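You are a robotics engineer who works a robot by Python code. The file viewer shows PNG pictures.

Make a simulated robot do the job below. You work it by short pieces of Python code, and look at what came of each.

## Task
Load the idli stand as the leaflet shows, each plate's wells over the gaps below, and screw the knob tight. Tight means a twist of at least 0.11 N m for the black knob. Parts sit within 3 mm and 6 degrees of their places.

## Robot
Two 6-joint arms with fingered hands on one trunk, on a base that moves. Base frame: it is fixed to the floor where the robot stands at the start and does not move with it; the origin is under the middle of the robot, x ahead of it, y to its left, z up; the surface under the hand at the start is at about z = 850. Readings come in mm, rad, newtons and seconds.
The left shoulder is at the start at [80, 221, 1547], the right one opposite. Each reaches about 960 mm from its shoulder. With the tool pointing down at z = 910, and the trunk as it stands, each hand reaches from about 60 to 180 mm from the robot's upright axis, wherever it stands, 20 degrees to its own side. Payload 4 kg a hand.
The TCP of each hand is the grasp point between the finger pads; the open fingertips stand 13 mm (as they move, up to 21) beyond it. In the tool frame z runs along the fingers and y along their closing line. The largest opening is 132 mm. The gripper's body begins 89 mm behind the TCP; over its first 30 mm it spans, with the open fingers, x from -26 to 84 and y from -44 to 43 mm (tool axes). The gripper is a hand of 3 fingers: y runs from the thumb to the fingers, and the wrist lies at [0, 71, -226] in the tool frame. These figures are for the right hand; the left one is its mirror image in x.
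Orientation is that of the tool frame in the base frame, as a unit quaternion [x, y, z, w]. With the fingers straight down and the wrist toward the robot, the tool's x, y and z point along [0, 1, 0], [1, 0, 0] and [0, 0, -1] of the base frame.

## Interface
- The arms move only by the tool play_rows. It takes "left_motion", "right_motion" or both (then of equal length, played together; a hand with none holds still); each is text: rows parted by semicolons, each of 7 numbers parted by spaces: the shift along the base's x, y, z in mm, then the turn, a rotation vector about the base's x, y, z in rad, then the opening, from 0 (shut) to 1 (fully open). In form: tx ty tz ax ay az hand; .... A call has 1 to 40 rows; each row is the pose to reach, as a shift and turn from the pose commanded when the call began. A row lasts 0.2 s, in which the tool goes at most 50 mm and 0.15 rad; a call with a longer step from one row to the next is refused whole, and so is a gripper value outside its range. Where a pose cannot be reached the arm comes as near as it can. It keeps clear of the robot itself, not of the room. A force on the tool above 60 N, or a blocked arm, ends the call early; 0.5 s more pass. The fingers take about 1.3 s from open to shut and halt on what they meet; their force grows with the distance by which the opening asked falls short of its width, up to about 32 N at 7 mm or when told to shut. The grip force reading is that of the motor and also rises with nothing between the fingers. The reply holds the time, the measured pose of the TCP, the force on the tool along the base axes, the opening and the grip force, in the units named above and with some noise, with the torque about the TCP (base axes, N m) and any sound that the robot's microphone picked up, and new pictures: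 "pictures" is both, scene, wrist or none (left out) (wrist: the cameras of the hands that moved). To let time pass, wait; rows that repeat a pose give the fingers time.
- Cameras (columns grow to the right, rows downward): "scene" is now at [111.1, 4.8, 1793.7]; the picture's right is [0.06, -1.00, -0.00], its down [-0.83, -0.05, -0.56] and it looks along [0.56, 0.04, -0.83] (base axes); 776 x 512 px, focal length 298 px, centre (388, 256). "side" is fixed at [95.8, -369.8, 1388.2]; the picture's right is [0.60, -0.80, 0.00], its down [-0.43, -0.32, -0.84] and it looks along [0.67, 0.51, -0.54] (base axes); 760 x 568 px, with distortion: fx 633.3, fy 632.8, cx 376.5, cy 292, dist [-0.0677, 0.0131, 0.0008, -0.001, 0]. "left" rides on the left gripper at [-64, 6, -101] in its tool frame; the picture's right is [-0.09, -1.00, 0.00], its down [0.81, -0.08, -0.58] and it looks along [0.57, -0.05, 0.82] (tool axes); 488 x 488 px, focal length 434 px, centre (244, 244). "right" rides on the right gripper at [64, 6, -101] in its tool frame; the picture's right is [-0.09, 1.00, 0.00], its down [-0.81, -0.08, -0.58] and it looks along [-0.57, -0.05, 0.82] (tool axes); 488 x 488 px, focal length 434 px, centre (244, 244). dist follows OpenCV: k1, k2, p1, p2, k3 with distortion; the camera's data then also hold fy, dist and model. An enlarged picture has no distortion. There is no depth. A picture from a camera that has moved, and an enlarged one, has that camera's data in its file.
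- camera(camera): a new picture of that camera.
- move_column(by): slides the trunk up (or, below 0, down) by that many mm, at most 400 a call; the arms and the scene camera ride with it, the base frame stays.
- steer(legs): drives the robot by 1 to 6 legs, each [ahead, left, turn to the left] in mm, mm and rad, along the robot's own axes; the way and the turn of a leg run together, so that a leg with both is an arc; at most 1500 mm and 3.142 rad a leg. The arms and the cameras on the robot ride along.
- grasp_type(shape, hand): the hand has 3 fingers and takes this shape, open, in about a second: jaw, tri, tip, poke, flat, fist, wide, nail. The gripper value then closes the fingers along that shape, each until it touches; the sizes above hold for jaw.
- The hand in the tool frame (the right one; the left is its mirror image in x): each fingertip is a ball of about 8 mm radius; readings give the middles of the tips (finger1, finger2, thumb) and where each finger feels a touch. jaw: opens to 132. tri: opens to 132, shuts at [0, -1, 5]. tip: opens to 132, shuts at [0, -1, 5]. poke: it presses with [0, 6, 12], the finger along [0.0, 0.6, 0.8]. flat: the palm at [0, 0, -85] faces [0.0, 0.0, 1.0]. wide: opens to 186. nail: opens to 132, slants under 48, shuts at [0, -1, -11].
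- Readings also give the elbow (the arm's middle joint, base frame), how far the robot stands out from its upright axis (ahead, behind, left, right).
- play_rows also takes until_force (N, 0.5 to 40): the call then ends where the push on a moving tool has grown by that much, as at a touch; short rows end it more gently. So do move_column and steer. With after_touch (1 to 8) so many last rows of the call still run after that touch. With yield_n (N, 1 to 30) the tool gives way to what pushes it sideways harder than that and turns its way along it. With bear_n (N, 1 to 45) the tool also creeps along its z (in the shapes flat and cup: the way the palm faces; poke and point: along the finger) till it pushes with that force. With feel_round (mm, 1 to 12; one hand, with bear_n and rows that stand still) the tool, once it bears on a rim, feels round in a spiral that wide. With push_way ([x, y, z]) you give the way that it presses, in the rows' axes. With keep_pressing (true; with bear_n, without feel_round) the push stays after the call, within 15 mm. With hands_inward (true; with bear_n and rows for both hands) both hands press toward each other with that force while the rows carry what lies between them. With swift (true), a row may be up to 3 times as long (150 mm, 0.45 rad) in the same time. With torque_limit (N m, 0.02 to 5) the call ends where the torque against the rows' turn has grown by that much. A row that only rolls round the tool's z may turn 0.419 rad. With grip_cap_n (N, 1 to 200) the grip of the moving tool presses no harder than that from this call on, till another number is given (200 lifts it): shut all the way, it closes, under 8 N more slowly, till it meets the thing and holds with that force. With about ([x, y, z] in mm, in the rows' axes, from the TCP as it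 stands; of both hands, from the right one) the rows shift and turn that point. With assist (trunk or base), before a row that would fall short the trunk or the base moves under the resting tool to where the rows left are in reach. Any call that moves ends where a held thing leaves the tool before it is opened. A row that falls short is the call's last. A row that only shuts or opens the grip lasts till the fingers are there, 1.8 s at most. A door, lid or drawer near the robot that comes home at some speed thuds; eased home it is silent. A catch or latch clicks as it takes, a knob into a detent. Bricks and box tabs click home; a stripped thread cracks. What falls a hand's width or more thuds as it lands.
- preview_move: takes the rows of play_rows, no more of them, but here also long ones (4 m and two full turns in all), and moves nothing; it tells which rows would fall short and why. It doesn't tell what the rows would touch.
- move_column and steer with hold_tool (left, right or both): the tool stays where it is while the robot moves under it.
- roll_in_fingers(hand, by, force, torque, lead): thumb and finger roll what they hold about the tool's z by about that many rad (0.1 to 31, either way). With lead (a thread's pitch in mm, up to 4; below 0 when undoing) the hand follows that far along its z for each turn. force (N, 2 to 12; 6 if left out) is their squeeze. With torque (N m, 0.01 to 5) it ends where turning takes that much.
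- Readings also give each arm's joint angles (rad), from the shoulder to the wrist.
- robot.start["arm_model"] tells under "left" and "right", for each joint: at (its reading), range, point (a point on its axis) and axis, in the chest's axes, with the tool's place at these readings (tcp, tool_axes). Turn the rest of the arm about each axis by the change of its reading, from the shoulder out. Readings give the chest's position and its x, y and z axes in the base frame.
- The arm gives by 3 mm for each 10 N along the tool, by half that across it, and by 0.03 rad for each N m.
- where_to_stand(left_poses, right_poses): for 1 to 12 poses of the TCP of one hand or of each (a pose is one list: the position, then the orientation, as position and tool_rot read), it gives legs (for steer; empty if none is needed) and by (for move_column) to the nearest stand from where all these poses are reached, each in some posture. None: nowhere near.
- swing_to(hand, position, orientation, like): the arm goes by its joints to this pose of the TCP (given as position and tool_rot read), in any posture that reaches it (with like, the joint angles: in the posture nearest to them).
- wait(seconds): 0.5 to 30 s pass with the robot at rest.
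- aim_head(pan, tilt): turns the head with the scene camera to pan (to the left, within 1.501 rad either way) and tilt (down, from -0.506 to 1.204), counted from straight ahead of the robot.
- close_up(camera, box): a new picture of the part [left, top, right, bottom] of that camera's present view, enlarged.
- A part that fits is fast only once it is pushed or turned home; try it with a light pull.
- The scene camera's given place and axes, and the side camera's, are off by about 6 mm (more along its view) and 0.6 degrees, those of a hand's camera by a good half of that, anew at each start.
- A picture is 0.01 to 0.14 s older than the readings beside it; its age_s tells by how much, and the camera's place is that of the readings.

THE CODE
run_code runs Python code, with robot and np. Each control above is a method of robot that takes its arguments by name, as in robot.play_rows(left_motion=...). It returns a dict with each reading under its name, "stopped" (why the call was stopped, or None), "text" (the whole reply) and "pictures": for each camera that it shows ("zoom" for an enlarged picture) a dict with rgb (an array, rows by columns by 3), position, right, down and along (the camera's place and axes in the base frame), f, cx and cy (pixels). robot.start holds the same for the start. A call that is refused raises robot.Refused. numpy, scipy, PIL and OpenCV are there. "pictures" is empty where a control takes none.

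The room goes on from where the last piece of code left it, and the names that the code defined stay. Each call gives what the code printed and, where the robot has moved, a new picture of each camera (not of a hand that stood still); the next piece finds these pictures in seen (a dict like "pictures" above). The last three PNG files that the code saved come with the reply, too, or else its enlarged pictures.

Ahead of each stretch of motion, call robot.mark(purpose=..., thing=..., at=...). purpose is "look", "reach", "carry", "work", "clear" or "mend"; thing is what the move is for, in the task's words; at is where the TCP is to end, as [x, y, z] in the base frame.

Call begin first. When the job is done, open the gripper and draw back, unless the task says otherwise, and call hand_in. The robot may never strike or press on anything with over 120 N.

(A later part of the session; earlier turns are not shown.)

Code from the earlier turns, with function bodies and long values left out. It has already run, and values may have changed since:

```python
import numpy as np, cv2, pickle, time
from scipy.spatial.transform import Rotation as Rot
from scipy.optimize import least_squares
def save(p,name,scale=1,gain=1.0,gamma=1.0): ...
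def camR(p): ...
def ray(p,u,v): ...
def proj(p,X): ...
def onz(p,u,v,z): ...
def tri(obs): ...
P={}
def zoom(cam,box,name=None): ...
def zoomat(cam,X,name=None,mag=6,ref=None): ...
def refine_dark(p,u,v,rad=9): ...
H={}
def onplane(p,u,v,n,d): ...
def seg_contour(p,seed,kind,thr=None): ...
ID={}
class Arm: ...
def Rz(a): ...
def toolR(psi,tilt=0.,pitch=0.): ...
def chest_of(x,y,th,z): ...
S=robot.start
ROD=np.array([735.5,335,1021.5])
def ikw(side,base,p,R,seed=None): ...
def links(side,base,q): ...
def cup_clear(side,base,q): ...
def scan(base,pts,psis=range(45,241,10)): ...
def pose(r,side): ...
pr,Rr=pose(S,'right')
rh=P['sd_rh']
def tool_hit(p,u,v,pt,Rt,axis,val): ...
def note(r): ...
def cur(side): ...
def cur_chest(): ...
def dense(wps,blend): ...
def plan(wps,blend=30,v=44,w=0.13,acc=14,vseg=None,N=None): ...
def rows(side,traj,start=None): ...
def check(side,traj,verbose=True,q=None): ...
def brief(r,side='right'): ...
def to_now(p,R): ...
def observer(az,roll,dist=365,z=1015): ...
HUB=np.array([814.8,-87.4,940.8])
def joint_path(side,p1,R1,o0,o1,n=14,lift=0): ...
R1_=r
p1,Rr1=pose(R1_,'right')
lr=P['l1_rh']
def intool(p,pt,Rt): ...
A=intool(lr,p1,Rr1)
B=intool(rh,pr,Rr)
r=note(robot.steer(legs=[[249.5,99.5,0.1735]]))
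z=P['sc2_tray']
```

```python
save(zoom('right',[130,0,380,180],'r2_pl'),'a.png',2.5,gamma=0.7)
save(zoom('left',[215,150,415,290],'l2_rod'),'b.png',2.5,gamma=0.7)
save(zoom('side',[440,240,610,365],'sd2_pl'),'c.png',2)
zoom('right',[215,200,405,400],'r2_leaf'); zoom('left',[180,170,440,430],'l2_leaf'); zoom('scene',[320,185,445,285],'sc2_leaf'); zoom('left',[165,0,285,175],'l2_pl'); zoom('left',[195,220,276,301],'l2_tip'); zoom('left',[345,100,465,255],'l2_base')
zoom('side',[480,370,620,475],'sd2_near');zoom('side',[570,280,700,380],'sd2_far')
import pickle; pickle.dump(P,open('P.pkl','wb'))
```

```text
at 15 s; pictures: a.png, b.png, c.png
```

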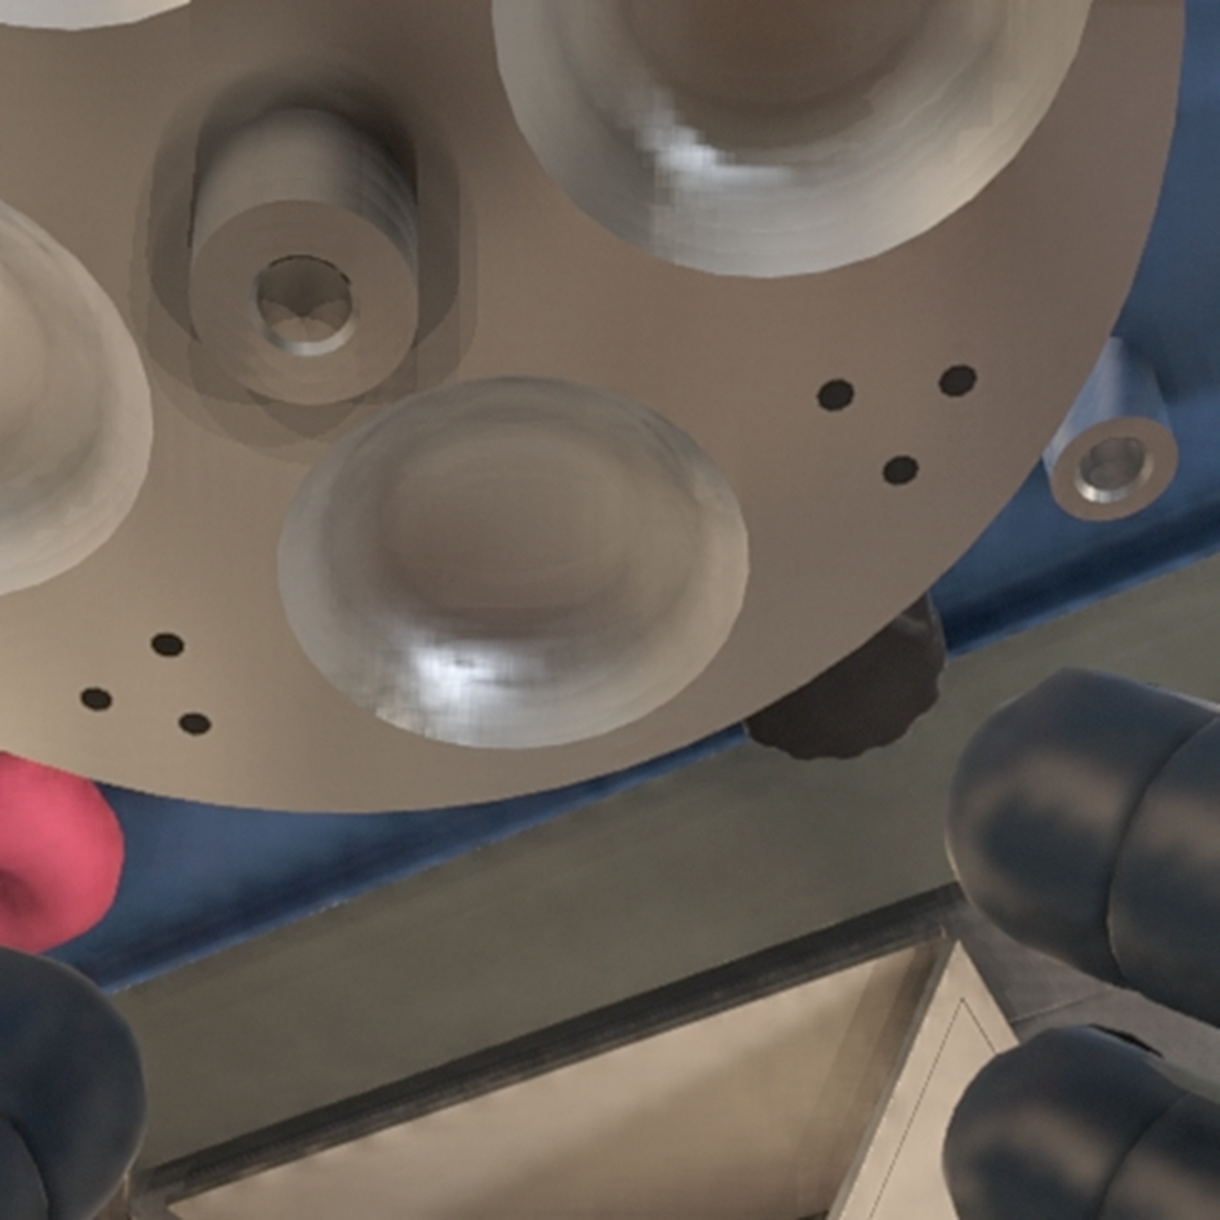

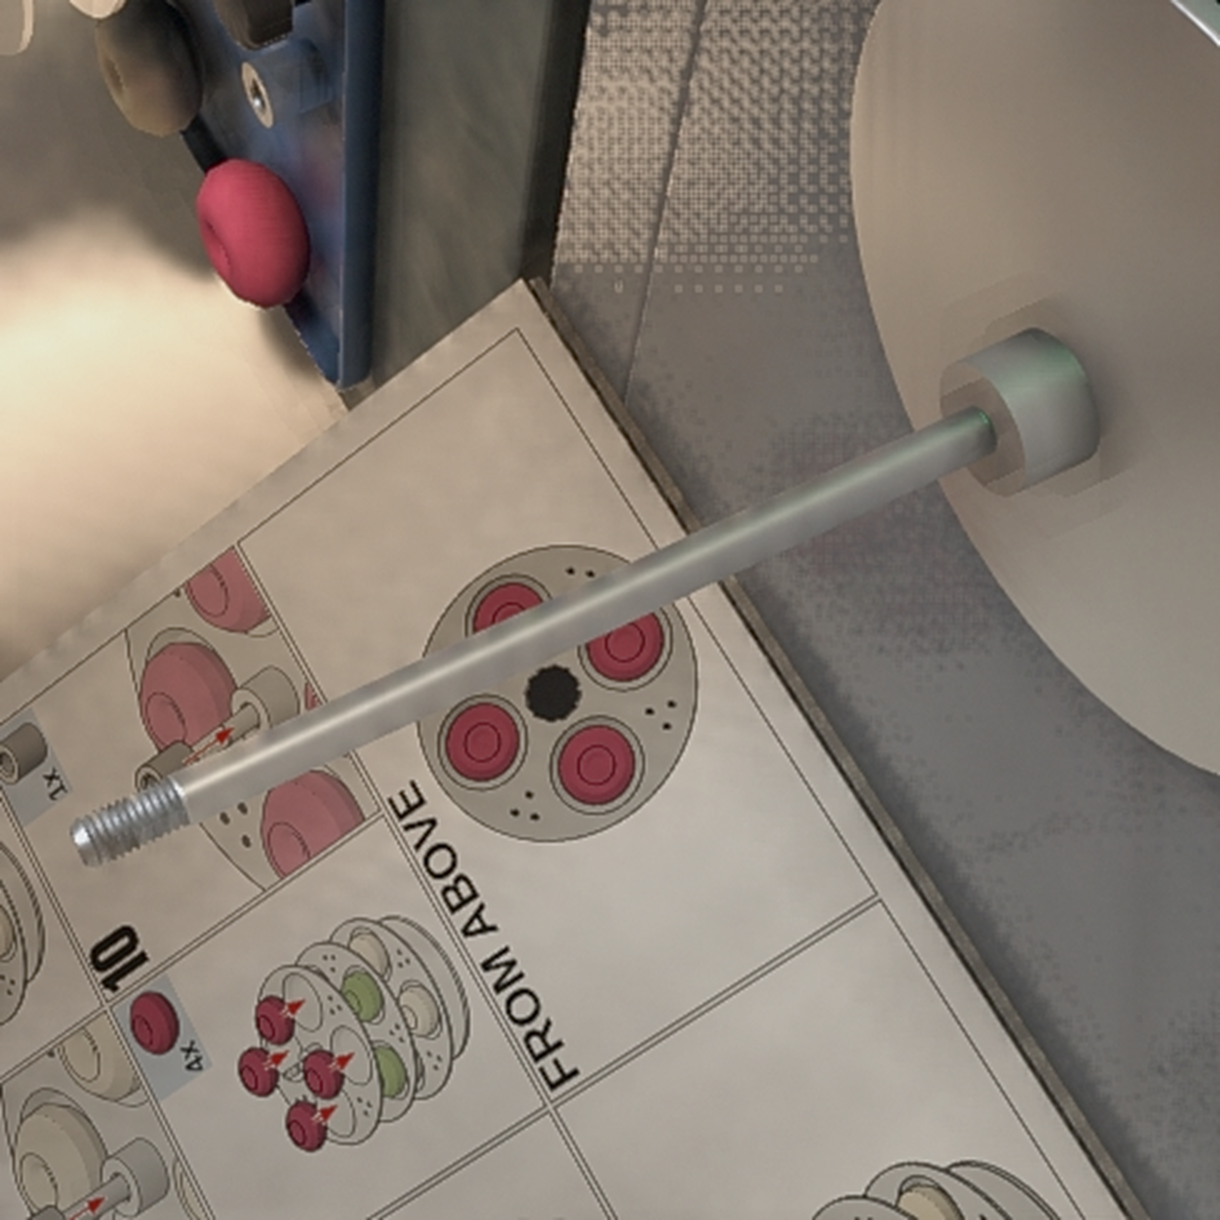

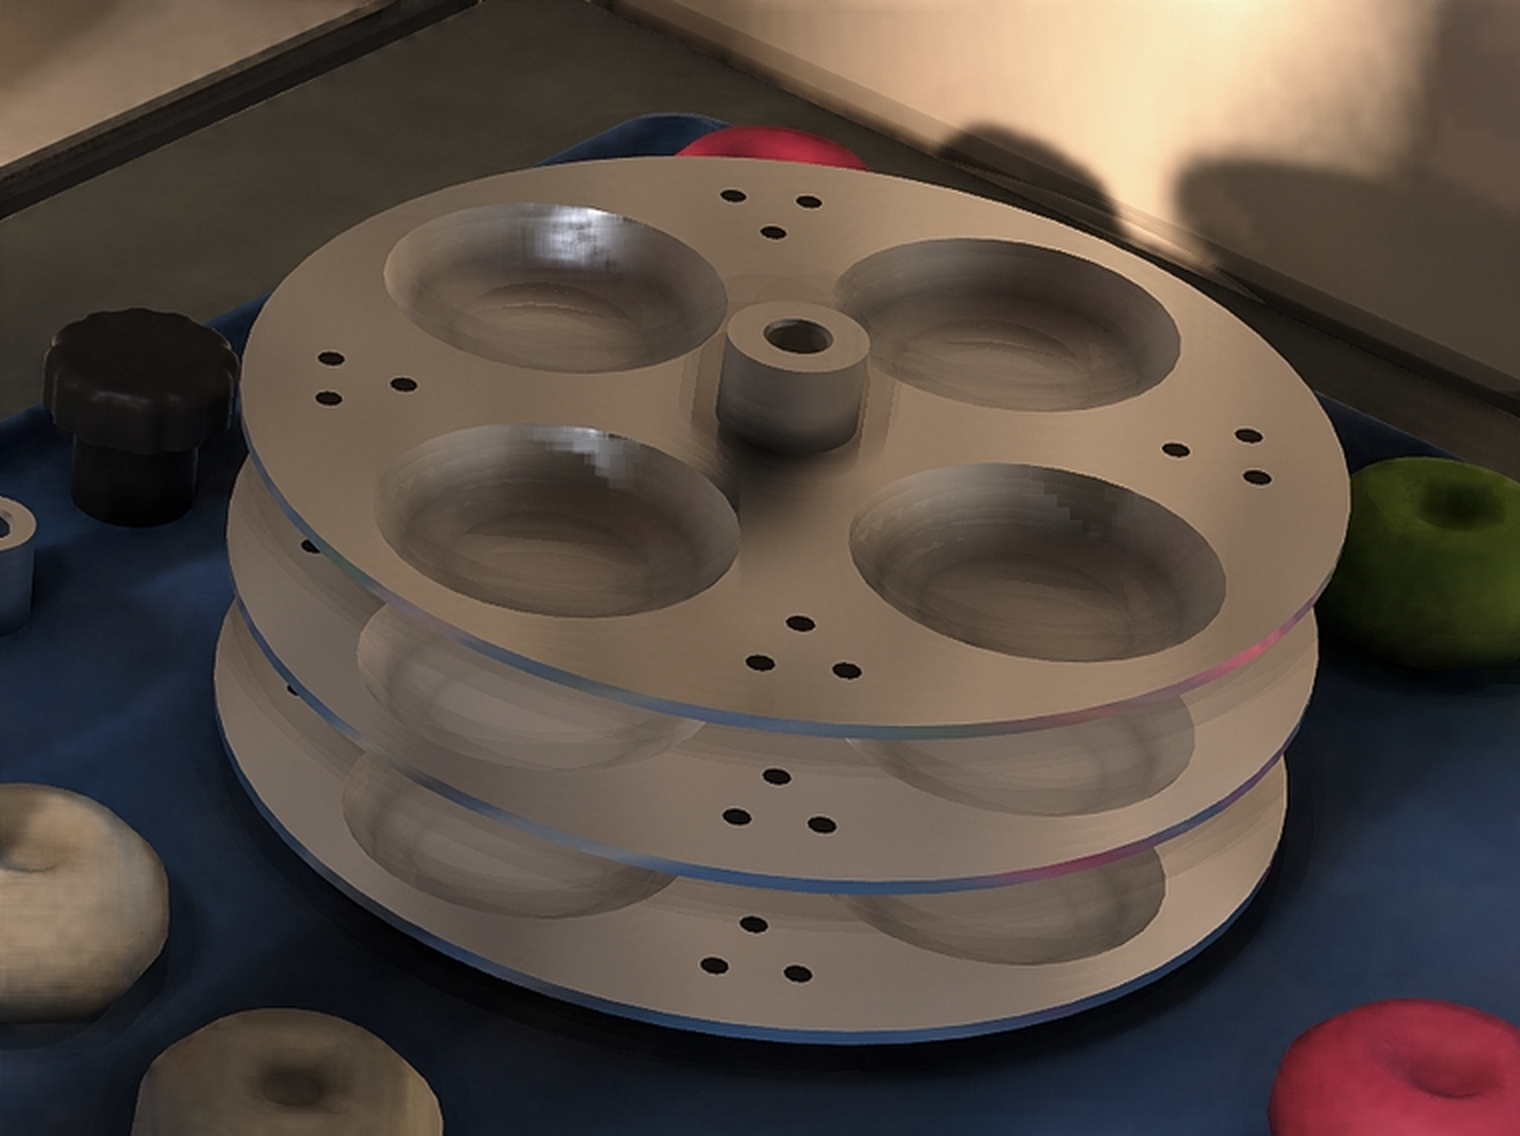

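```python
pts={k:(np.r_[v[:2]+[3,-1],877],0) for k,v in ID.items() if k in('G2','C3','R3','R4','C4','G4','R1')}
pts.update({'R4T':(np.r_[ID['R4'][:2],877],-10),'C4T':(np.r_[ID['C4'][:2],877],-10),'G4T':(np.r_[ID['G4'][:2],877],-10),'C3h':(np.r_[ID['C3'][:2],980],0),'plT':(np.array([815,-87,940.]),-21),'st_lo':(np.r_[ROD[:2],890],0),'st_mid':(np.r_[ROD[:2],985],0),'st_hi':(np.r_[ROD[:2],1060],0),'st_hiT':(np.r_[ROD[:2],1060],-21),'st_loT':(np.r_[ROD[:2],890],-21),'L80':(np.array([744,384,892.]),0),'L350':(np.array([784,326,892.]),0),'L170':(np.array([686,344,892.]),-12),'L170h':(np.array([686,344,960.]),-12)})
for z in (1500,1480):
    scan((223.4,116.7,0.168,z),pts)
```

```text
base [ 223.4   116.7     0.17 1500.  ] psi from 45 step 10
      R1 ....++#########+.### 116
      G2 ...+##########.##### 116
      C3 .+#########+.####### 116
      R3 ############.####### 78
      R4 ........+#####.##### 75
      C4 ......+######++##### 70
      G4 ....########+.###### 80
     R4T .....########+.###.. 82
     C4T ...+#########.#####. 73
     G4T .###########.+#####+ 73
     C3h ...+#######+.####### 116
     plT .+##########+.+##### 110
   st_lo .......+##########.+ 107
  st_mid ......++##########.+ 111
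   st_hi ........+########+.+ 113
  st_hiT .......+#########+.+ 112
  st_loT ....#############.+# 113
     L80 ...........#######.+ 111
    L350 .........+#######+.# 105
    L170 ...###############.+ 112
   L170h ......+###########.+ 115
base [ 223.4   116.7     0.17 1480.  ] psi from 45 step 10
      R1 .....+#########+.### 117
      G2 ....+#########.##### 117
      C3 .+#########+.####### 117
      R3 ###########+.####### 95
      R4 .......+######.##### 87
      C4 .....+#######.+##### 82
      G4 ...#########+.###### 89
     R4T ....#########+.####. 90
     C4T ..+##########.#####+ 81
     G4T ############.+###### 87
     C3h ...+#######+.####### 117
     plT ..##########+.+##### 115
   st_lo ......+###########.+ 113
  st_mid .......+##########.+ 116
   st_hi .........+#######+.+ 116
  st_hiT .......+#########+.. 117
  st_loT ...+#############.+# 115
     L80 ..........########.+ 115
    L350 ........+########+.# 111
    L170 ..++++############.+ 116
   L170h .......+##########.. 117
at 15 s; pictures: none, as the robot has not moved
```

```python
robot.mark(purpose='reach',thing='first idli plate (by its hub)',at=[794,-98,991])
r=note(robot.move_column(by=-60)); brief(r); print(r['chest position'],r['left_position']); R3_=r
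for c in ('scene','right','left','side'): P['s3_'+c]=robot.camera(camera=c)['pictures'][c]
```

```text
t 16.5 stopped None | p [793.2 -99.5 992.1] F [-0.1, 0.2, 0.3] T [0.03, -0.01, 0.02] open 47.2 grip 0.0
[224.5, 115.1, 1488.7] [513.7, 463.6, 985.7]
at 17 s; pictures: scene, right, left, side
```

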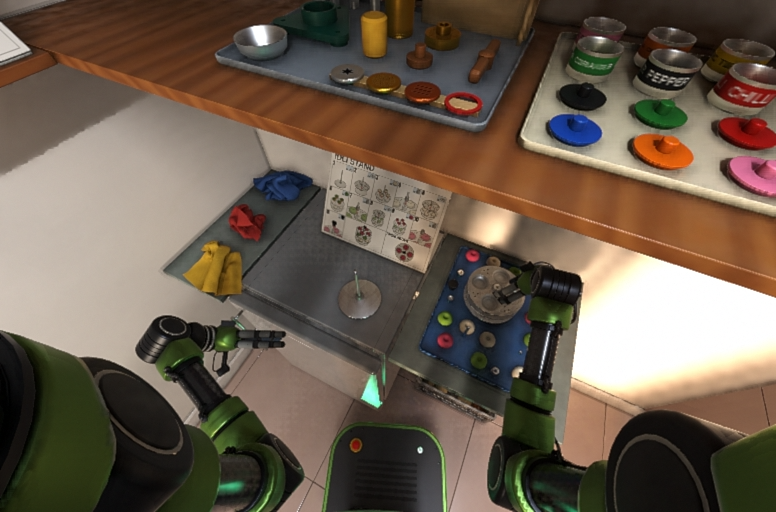

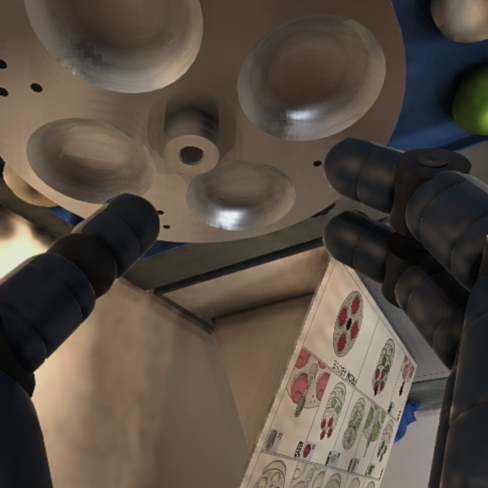

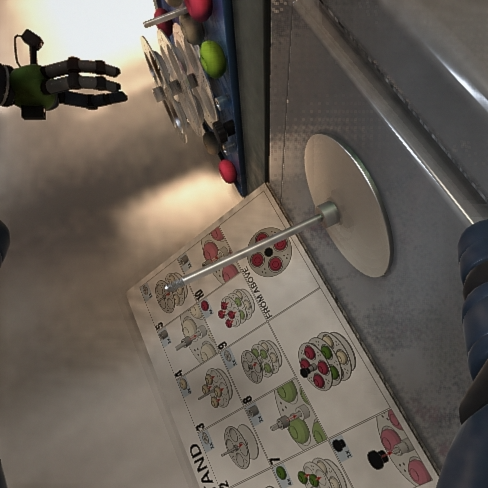

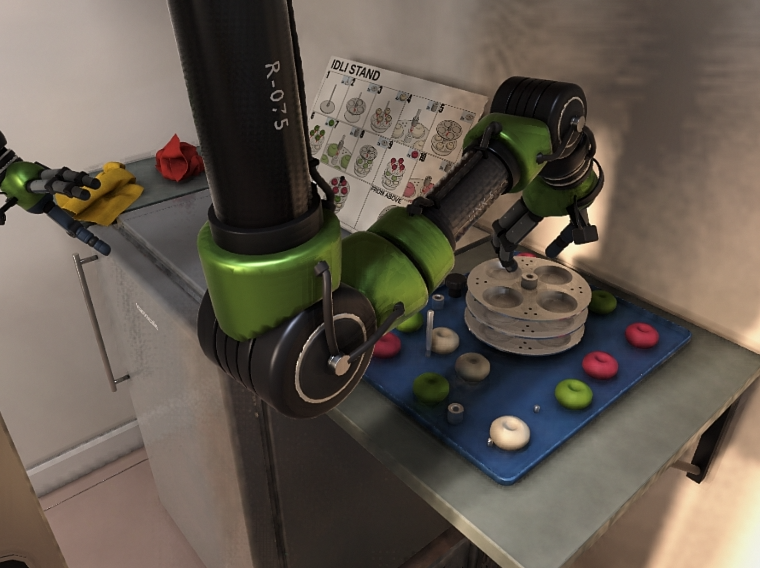

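```python
zoom('right',[0,40,220,260],'r3_plA'); zoom('right',[150,90,340,280],'r3_plB'); zoom('right',[255,270,425,470],'r3_leaf'); zoom('left',[135,190,395,450],'l3_leaf'); zoom('scene',[320,160,455,275],'sc3_leaf'); zoom('left',[125,245,206,326],'l3_tip'); zoom('left',[290,170,371,251],'l3_col'); zoom('left',[0,20,140,140],'l3_rh')
zoom('scene',[320,260,400,325],'sc3_stand'); zoom('scene',[425,245,545,390],'sc3_tray'); zoom('left',[300,280,470,480],'l3_leafB')
lf=P['sd_leaf']
TL,_=tri([(lf,491/2,31/2),(P['s1_scene'],274.5,133)]); TR,_=tri([(lf,1277/2,241/2),(P['s3_left'],127,293)]); BR,e=tri([(lf,917/2,1090/2),(P['l2_rod'],524/2.5,280/2.5)]); BL=onz(lf,231/2,720/2,BR[2])
print(TL,TR,BR,BL,e)
ex=(BR-BL); W_=np.linalg.norm(ex); ex/=W_; ey=(BR-TR); ey-=ex*(ey@ex); Hh=np.linalg.norm(ey); ey/=Hh; O=BL-ey*Hh; print(W_,Hh)
PPM=3.0
gx,gy=np.meshgrid((np.arange(int(W_*PPM))+.5)/PPM,(np.arange(int(Hh*PPM))+.5)/PPM)
G3=O+gx[...,None]*ex+gy[...,None]*ey
def rect(p,G=None):
    G=G3 if G is None else G
    uv=proj(p,G.reshape(-1,3)).reshape(*G.shape[:2],2).astype(np.float32)-0.5
    return cv2.remap(np.asarray(p['rgb']),uv[...,0],uv[...,1],cv2.INTER_CUBIC,borderValue=(0,0,0))
views=['sd_leaf','sc1_leaf','sc2_leaf','sc3_leaf','r1_leaf','r2_leaf','r3_leaf','l1_leaf','l2_leaf','l3_leaf','l3_leafB','s0_left']
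ims=[cv2.resize(rect(P[v]),None,fx=0.33,fy=0.33,interpolation=cv2.INTER_AREA) for v in views]
save(np.vstack([np.hstack(ims[i:i+4]) for i in (0,4,8)]),'a.png')
```

```text
[1100.39  504.11 1113.63] [1012.74  102.23 1113.49] [870.7  133.35 856.8 ] [950.96 535.22 856.8 ] [1.36, 1.36]
409.80975108503895 295.0062542493216
at 17 s; pictures: a.png
```

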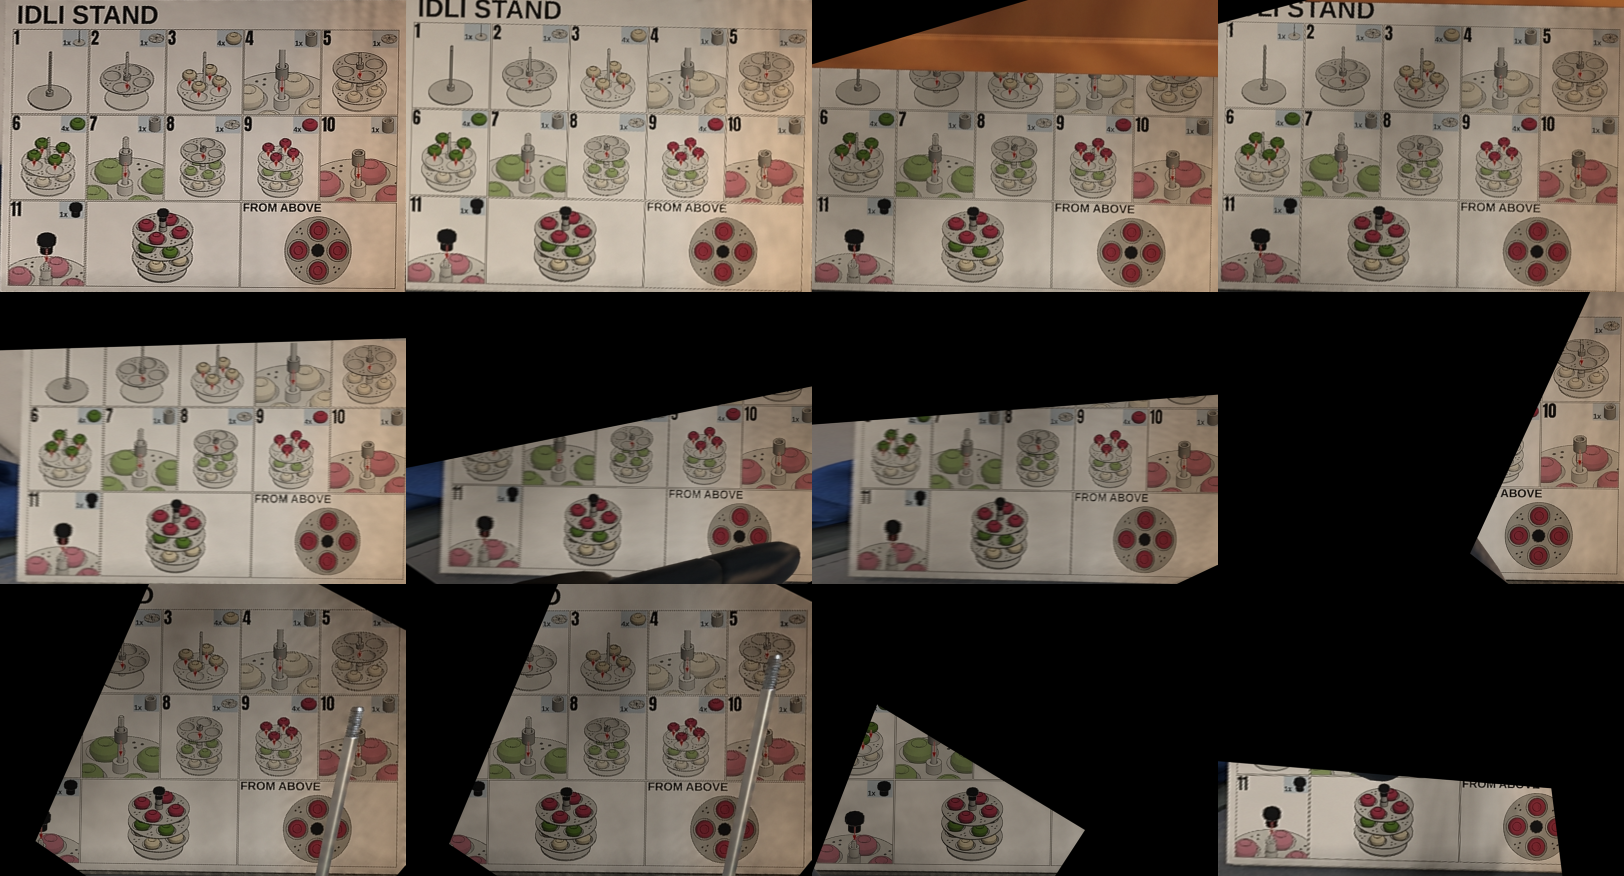

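```python
ba = r'''
def gray(im): 
    g=im.astype(np.float32).mean(2); return cv2.GaussianBlur(g,(0,0),1.2)-cv2.GaussianBlur(g,(0,0),8)
def camname(k):
    p=P[k]
    return p['cam'] if 'cam' in p else k.split('_')[1]
def corr(p,cam=None,cal=None):
    """picture with the calibrated camera pose"""
    cal=CAL if cal is None else cal; cam=cam or p['cam']; d=cal[cam]; R=camR(p)
    q=dict(p); q['position']=np.array(p['position'])+R@d[:3]; R2=R@Rot.from_rotvec(d[3:6]).as_matrix()
    q['right'],q['down'],q['along']=R2[:,0],R2[:,1],R2[:,2]; return q
'''
open('ba.py','w').write(ba); exec(ba)
T=rect(lf); Tg=gray(T)
sift=cv2.SIFT_create(); kT,dT=sift.detectAndCompute(cv2.cvtColor(T,cv2.COLOR_RGB2GRAY),None)
cs=cv2.goodFeaturesToTrack(cv2.GaussianBlur(Tg,(0,0),2),70,0.03,70)[:,0,:].astype(int)
cs=[c for c in cs if 40<c[0]<T.shape[1]-40 and 40<c[1]<T.shape[0]-40]
OBS=[]  # (picture key, landmark, u, v)
LM={}
for i,c in enumerate(cs):
    LM['L%d'%i]=G3[c[1],c[0]].copy(); OBS.append(('sd_leaf','L%d'%i,*proj(lf,LM['L%d'%i])[0]))
def match_leaf(v):
    p=P[v]; I=rect(p); kI,dI=sift.detectAndCompute(cv2.cvtColor(I,cv2.COLOR_RGB2GRAY),None)
    m=[a for a,b in cv2.BFMatcher().knnMatch(dT,dI,k=2) if a.distance<0.8*b.distance and np.hypot(*(np.array(kT[a.queryIdx].pt)-kI[a.trainIdx].pt))<150]
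    Hm,inl=cv2.findHomography(np.float32([kT[a.queryIdx].pt for a in m]),np.float32([kI[a.trainIdx].pt for a in m]),cv2.RANSAC,3)
    def tomm(xy):
        w=cv2.perspectiveTransform(xy.reshape(-1,1,2).astype(np.float64),Hm).reshape(xy.shape); w=(w+.5)/PPM
        return O+w[...,0:1]*ex+w[...,1:2]*ey
    xy=np.stack(np.meshgrid(np.arange(T.shape[1]),np.arange(T.shape[0])),-1)
    I2=rect(p,tomm(xy)); Ig=gray(I2); out=[]
    for i,c in enumerate(cs):
        h=28; s_=8; win=I2[c[1]-h-s_:c[1]+h+s_+1,c[0]-h-s_:c[0]+h+s_+1]
        if (win.sum(2)==0).any(): continue
        res=cv2.matchTemplate(Ig[c[1]-h-s_:c[1]+h+s_+1,c[0]-h-s_:c[0]+h+s_+1],Tg[c[1]-h:c[1]+h+1,c[0]-h:c[0]+h+1],cv2.TM_CCOEFF_NORMED)
        j,k=np.unravel_index(res.argmax(),res.shape)
        if res.max()<0.85 or j in(0,2*s_) or k in (0,2*s_): continue
        dy=0.5*(res[j-1,k]-res[j+1,k])/(res[j-1,k]-2*res[j,k]+res[j+1,k]); dx=0.5*(res[j,k-1]-res[j,k+1])/(res[j,k-1]-2*res[j,k]+res[j,k+1])
        X=tomm(np.array([[c[0]+k-s_+dx,c[1]+j-s_+dy]]))
        out.append((v,'L%d'%i,*proj(p,X)[0]))
    print(v,int(inl.sum()),len(out)); return out
for v in views[1:]: OBS+=match_leaf(v)
# steam holes
def blobs(p,rmin=1.0):
    g=np.asarray(p['rgb']).astype(np.float32).mean(2); g=cv2.GaussianBlur(g,(0,0),0.6)
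    bg=cv2.morphologyEx(g,cv2.MORPH_CLOSE,cv2.getStructuringElement(cv2.MORPH_ELLIPSE,(41,41)))
    m=((bg-g)/(bg+3)>0.38).astype(np.uint8); nl,lab,st,cen=cv2.connectedComponentsWithStats(m); out=[]
    for i in range(1,nl):
        x,y,w,h,a_=st[i]
        if a_<4 or w>45 or h>45 or a_<0.5*w*h or x==0 or y==0 or x+w>=g.shape[1] or y+h>=g.shape[0]: continue
        out.append((cen[i][0]+.5,cen[i][1]+.5,a_))
    return np.array(out)
def hole_model(c,yaw):
    out={}
    for k,nm in enumerate('abcd'):
        a_=np.deg2rad(yaw+90*k)
        for j,(rr,da) in enumerate([(71.7,5.0),(71.7,-5.0),(59.7,0)]):
            out[nm+str(j)]=np.array(c)+rr*np.array([np.cos(a_+np.deg2rad(da)),np.sin(a_+np.deg2rad(da)),0])
    return out
HM={'h'+k:v for k,v in hole_model([814.8,-87.4,925.3],27.4).items()}
LM.update(HM)
def match_holes(v,HM,tolmm=2.0,search=12,pp=None):
    p=P[v] if pp is None else pp; b=blobs(p); ks=list(HM); X=np.array([HM[k] for k in ks]); uv=proj(p,X); sc_=p['f']/((X-p['position'])@p['along'])
    best=(0,np.zeros(2))
    for i in range(len(ks)):
        for j in range(len(b)):
            d=(b[j,:2]-uv[i])/sc_[i]
            if np.linalg.norm(d)>search: continue
            D=np.linalg.norm((uv+d*sc_[:,None])[:,None]-b[None,:,:2],axis=2).min(1)/sc_
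            s_=np.clip(tolmm-D,0,None).sum()
            if s_>best[0]: best=(s_,d)
    out=[]
    for i,k in enumerate(ks):
        D=np.linalg.norm(uv[i]+best[1]*sc_[i]-b[:,:2],axis=1)/sc_[i]
        if D.min()<tolmm: out.append((v,k,*b[D.argmin(),:2]))
    print(v,len(out),best[1]); return out
for v in ['sc_tray','sd_pl','sd2_pl','r1_pl','sc1_all','sc2_tray','r2_pl','r3_plA','r3_plB','sc3_tray']: OBS+=match_holes(v,HM,tolmm=2.5)
save(np.hstack([P[k]['rgb'] for k in ('l2_tip','l3_tip','l3_col')]),'a.png',1,gamma=0.7)
save(np.vstack([P[k]['rgb'] for k in ('sc1_stand','sc3_stand')]),'b.png',1.5)
```

```text
sc1_leaf 535 59
sc2_leaf 576 42
sc3_leaf 609 52
r1_leaf 295 47
r2_leaf 187 21
r3_leaf 185 23
l1_leaf 269 10
l2_leaf 472 33
l3_leaf 426 33
l3_leafB 142 8
s0_left 136 9
sc_tray 12 [-0.99  1.02]
sd_pl 9 [ 1.61 -0.83]
sd2_pl 12 [ 1.6  -0.84]
r1_pl 12 [-7.49 -2.16]
sc1_all 12 [-0.94  1.  ]
sc2_tray 9 [0.59 1.22]
r2_pl 6 [-11.58   0.92]
r3_plA 3 [-7.9  -1.78]
r3_plB 3 [-8.16 -1.99]
sc3_tray 9 [0.24 0.34]
at 17 s; pictures: a.png, b.png
```

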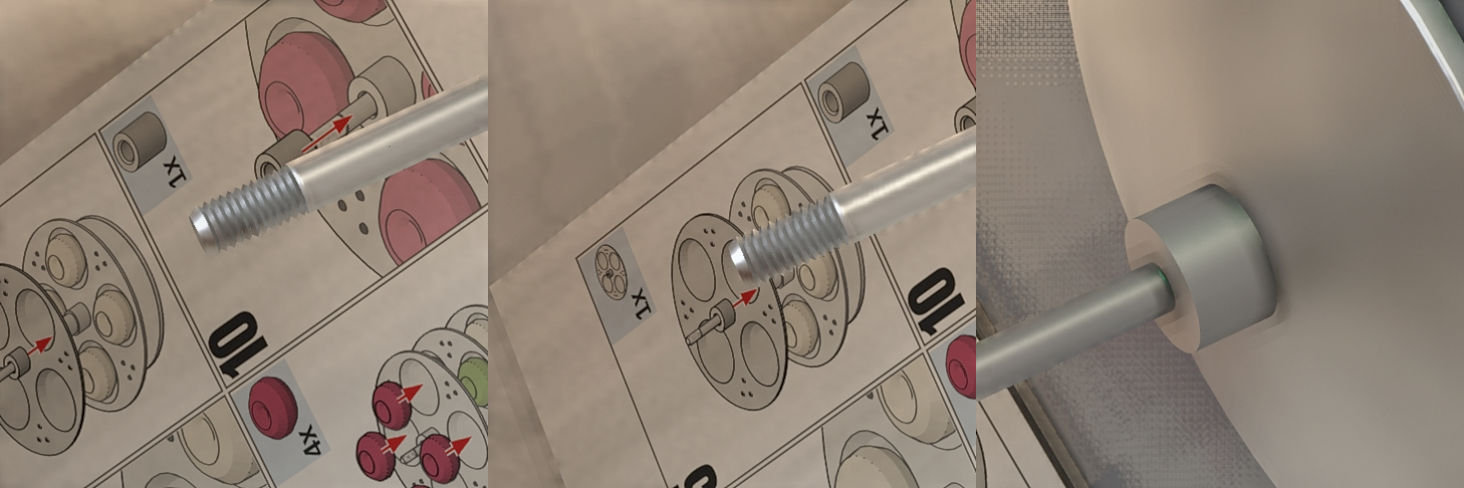

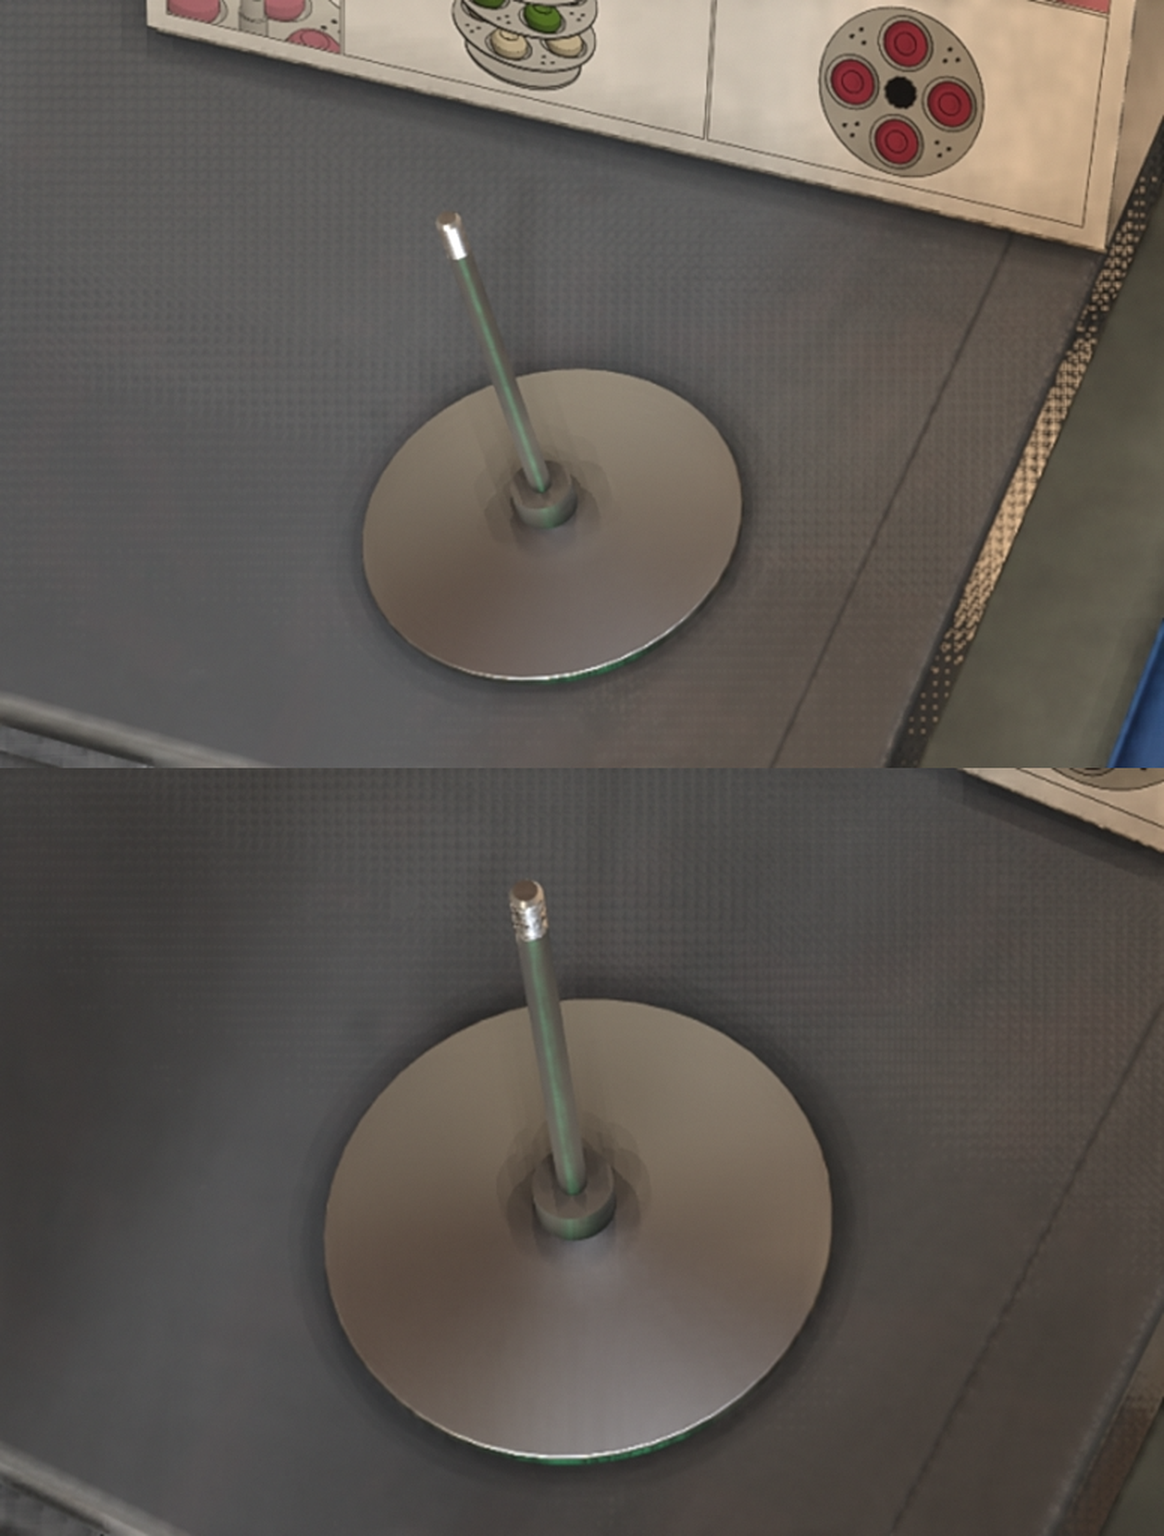

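```python
LM['tip']=ROD.copy(); LM['col']=np.array([735,334,867.]); LM['pin1']=np.array([659.2,-180.7,867.5]); LM['hub']=HUB.copy(); LM['spB']=np.array([784,38.6,872.5])
MAN=[('l_tip','tip',229/1.5,509/1.5),('sd_stand','tip',677/2,49/2),('l2_tip','tip',198,232),('l3_tip','tip',737-488,261.5),('sc1_stand','tip',448/1.5,218/1.5),('sc2_stand','tip',499/1.5,176/1.5),('sc3_stand','tip',526/1.5,(891-768)/1.5),
('l_base','col',402/2,567/2),('sd_stand','col',751/2,793/2),('l3_col','col',1161.5-976,286),('l2_rod','col',983/2.5,429/2.5),('sc2_stand','col',536.5/1.5,422/1.5),('sc3_stand','col',572/1.5,(1187-768)/1.5),
('r_pin','pin1',385/1.5,106/1.5),('sd_near','pin1',1290/2,525/2),('sc2_tray','pin1',1028/2,742/2),
('r2_pl','hub',304/2.5,305/2.5),('sd2_pl','hub',798/2,336/2),('r1_pl','hub',502/2.5,872/2.5),('sc_tray','hub',781/2,282/2),
('r2_pl','spB',1113/2.5,469/2.5),('sd_pl','spB',196/2,675/2),('r1_pl','spB',1058/2.5,657/2.5),('sc2_tray','spB',574/2,381/2)]
from scipy.sparse import lil_matrix
def stop_of(k):
    p=P[k]; cam=camname(k)
    if cam=='side': return ('side',0)
    pos=np.array(p['position'])
    for i,(c,q) in enumerate(STOPS):
        if c==cam and np.linalg.norm(q-pos)<1.2: return (cam,i)
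    STOPS.append((cam,pos)); return (cam,len(STOPS)-1)
def bundle(OBS,LM,sp=0.4,sr=0.0007,verbose=True):
    global STOPS
    STOPS=[]; cams=['scene','side','left','right']
    cnt={}
    for o in OBS: cnt[o[1]]=cnt.get(o[1],0)+1
    OB=[o for o in OBS if cnt[o[1]]>1]; names=sorted({o[1] for o in OB}); li={k:i for i,k in enumerate(names)}
    keys=sorted({o[0] for o in OB}); st={k:stop_of(k) for k in keys}; ns=len(STOPS)
    grp={k:([li[o[1]] for o in OB if o[0]==k],np.array([o[2:4] for o in OB if o[0]==k]),np.array([(0.8 if o[1][0] not in 'Lh' or o[1]=='hub' else 0.35) for o in OB if o[0]==k])) for k in keys}
    x0=np.r_[np.zeros(24+6*ns),np.array([LM[k] for k in names]).ravel()]
    sig=np.r_[[5,5,8,.008,.008,.008]*2,[2.7,2.7,4.5,.0045,.0045,.0045]*2,[sp,sp,sp,sr,sr,sr]*ns]
    def res(x,split=False):
        X=x[24+6*ns:].reshape(-1,3); out={}
        for k in keys:
            cam,si=st[k]; d=x[6*cams.index(cam):][:6].copy()
            if cam!='side': d=d+x[24+6*si:][:6]
            i,uv,w=grp[k]; q=corr(P[k],cam,{cam:d}); out[k]=(proj(q,X[i])-uv)/(1 if split else w[:,None])
        if split: return out
        return np.r_[np.concatenate([v.ravel() for v in out.values()]),x[:24+6*ns]/sig]
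    s=least_squares(res,x0,x_scale=np.r_[sig,np.ones(3*len(names))],loss='soft_l1',f_scale=2.5,max_nfev=30)
    x=s.x; cal={c:x[6*i:6*i+6] for i,c in enumerate(cams)}; X=x[24+6*ns:].reshape(-1,3)
    if verbose:
        sd_=np.sqrt(np.diag(np.linalg.inv(s.jac.T@s.jac)))
        for i,c in enumerate(cams): print(c,cal[c][:3],cal[c][3:]*1000,'+-',sd_[6*i:6*i+3],sd_[6*i+3:6*i+6]*1000)
        for i in range(ns): print('  stop',STOPS[i][0],STOPS[i][1],x[24+6*i:][:3],x[24+6*i+3:][:3]*1000)
        print({k:round(float(np.sqrt((v**2).mean())),2) for k,v in res(x,True).items()})
    return cal,{k:X[i] for k,i in li.items()}
t0=time.time(); CAL,LM2=bundle(OBS+MAN,LM); print(time.time()-t0)
for k in LM2:
    if k[0]!='L': print(k,LM2[k])
```

```text
scene [-6.79  2.82 11.73] [ 3.57  8.04 -8.18] +- [1.45 1.67 1.93] [1.27 1.34 1.27]
side [-2.27  7.3   4.79] [ 6.96  2.88 -2.58] +- [1.55 1.7  1.61] [0.96 1.34 1.36]
left [ 8.22 -6.84  1.25] [-7.53 -7.83 -3.92] +- [1.23 1.31 0.92] [1.25 1.7  0.99]
right [ 7.37  0.78 -0.23] [-1.16 -3.01 -1.79] +- [1.24 1.55 1.11] [1.02 1.45 1.42]
  stop left [ 266.2  383.2 1063.6] [ 0.03  0.13 -0.4 ] [-0.85  0.01 -0.05]
  stop left [ 421.   539.5 1063.2] [-0.51 -1.7  -0.27] [ 2.23 -1.66 -0.24]
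  stop left [ 420.5  536.6 1004.5] [-0.59 -0.99 -0.05] [ 1.11 -1.99  0.57]
  stop left [ 685.5  157.2 1107.7] [1.26 2.45 0.75] [-2.66  3.55 -0.37]
  stop right [ 455.7 -371.1 1119.1] [0.37 0.53 0.95] [ 0.13 -0.    0.03]
  stop right [ 733.1 -174.7 1119.2] [ 1.96 -0.6  -0.41] [-0.28  0.49  0.83]
  stop right [ 730.4 -176.2 1059.7] [ 0.15  0.96 -0.15] [-0.48  0.69 -0.19]
  stop right [ 651.3 -154.7 1085.3] [-2.33 -0.86 -0.35] [ 0.6  -1.27 -0.68]
  stop scene [ 106.8    5.  1793.9] [-0.08 -0.17 -0.43] [ 0.98 -0.13  0.09]
  stop scene [ 327.5  138.7 1793.8] [-0.11  0.12  0.66] [-0.86 -0.05 -0.31]
  stop scene [ 327.   137.3 1736.1] [ 0.14  0.3  -0.15] [-0.99  0.27  0.18]
  stop scene [ 111.1    4.8 1793.7] [ 0.02 -0.23 -0.05] [ 0.9  -0.03 -0.02]
{'l1_leaf': 0.19, 'l2_leaf': 0.23, 'l2_rod': 0.81, 'l2_tip': 4.25, 'l3_col': 0.88, 'l3_leaf': 0.23, 'l3_leafB': 0.23, 'l3_tip': 5.6, 'l_base': 0.9, 'l_tip': 0.3, 'r1_leaf': 0.14, 'r1_pl': 0.23, 'r2_leaf': 0.15, 'r2_pl': 0.29, 'r3_leaf': 0.07, 'r3_plA': 0.2, 'r3_plB': 0.17, 'r_pin': 4.36, 's0_left': 0.83, 'sc1_all': 0.13, 'sc1_leaf': 0.21, 'sc1_stand': 0.77, 'sc2_leaf': 0.15, 'sc2_stand': 2.36, 'sc2_tray': 1.61, 'sc3_leaf': 0.16, 'sc3_stand': 2.74, 'sc3_tray': 0.19, 'sc_tray': 0.2, 'sd2_pl': 0.22, 'sd_leaf': 0.24, 'sd_near': 17.49, 'sd_pl': 0.11, 'sd_stand': 1.67}
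31.210285186767578
col [726.15 322.07 874.83]
ha0 [878.18 -48.24 923.78]
ha1 [883.75 -59.31 923.96]
ha2 [870.56 -59.11 923.91]
hb0 [780.04 -26.45 923.34]
hb1 [791.03 -20.67 923.34]
hb2 [790.88 -33.85 923.37]
hc0 [ 758.12 -124.95  923.76]
hc1 [ 752.48 -113.94  923.65]
hc2 [ 765.5  -114.1   923.76]
hd0 [ 855.77 -146.83  924.48]
hd1 [ 844.8  -152.59  924.47]
hd2 [ 845.49 -139.24  924.14]
hub [817.61 -86.87 939.15]
pin1 [ 669.2  -184.48  864.17]
spB [784.95  37.78 872.75]
tip [ 726.02  322.83 1022.58]
at 17 s; pictures: none, as the robot has not moved
```

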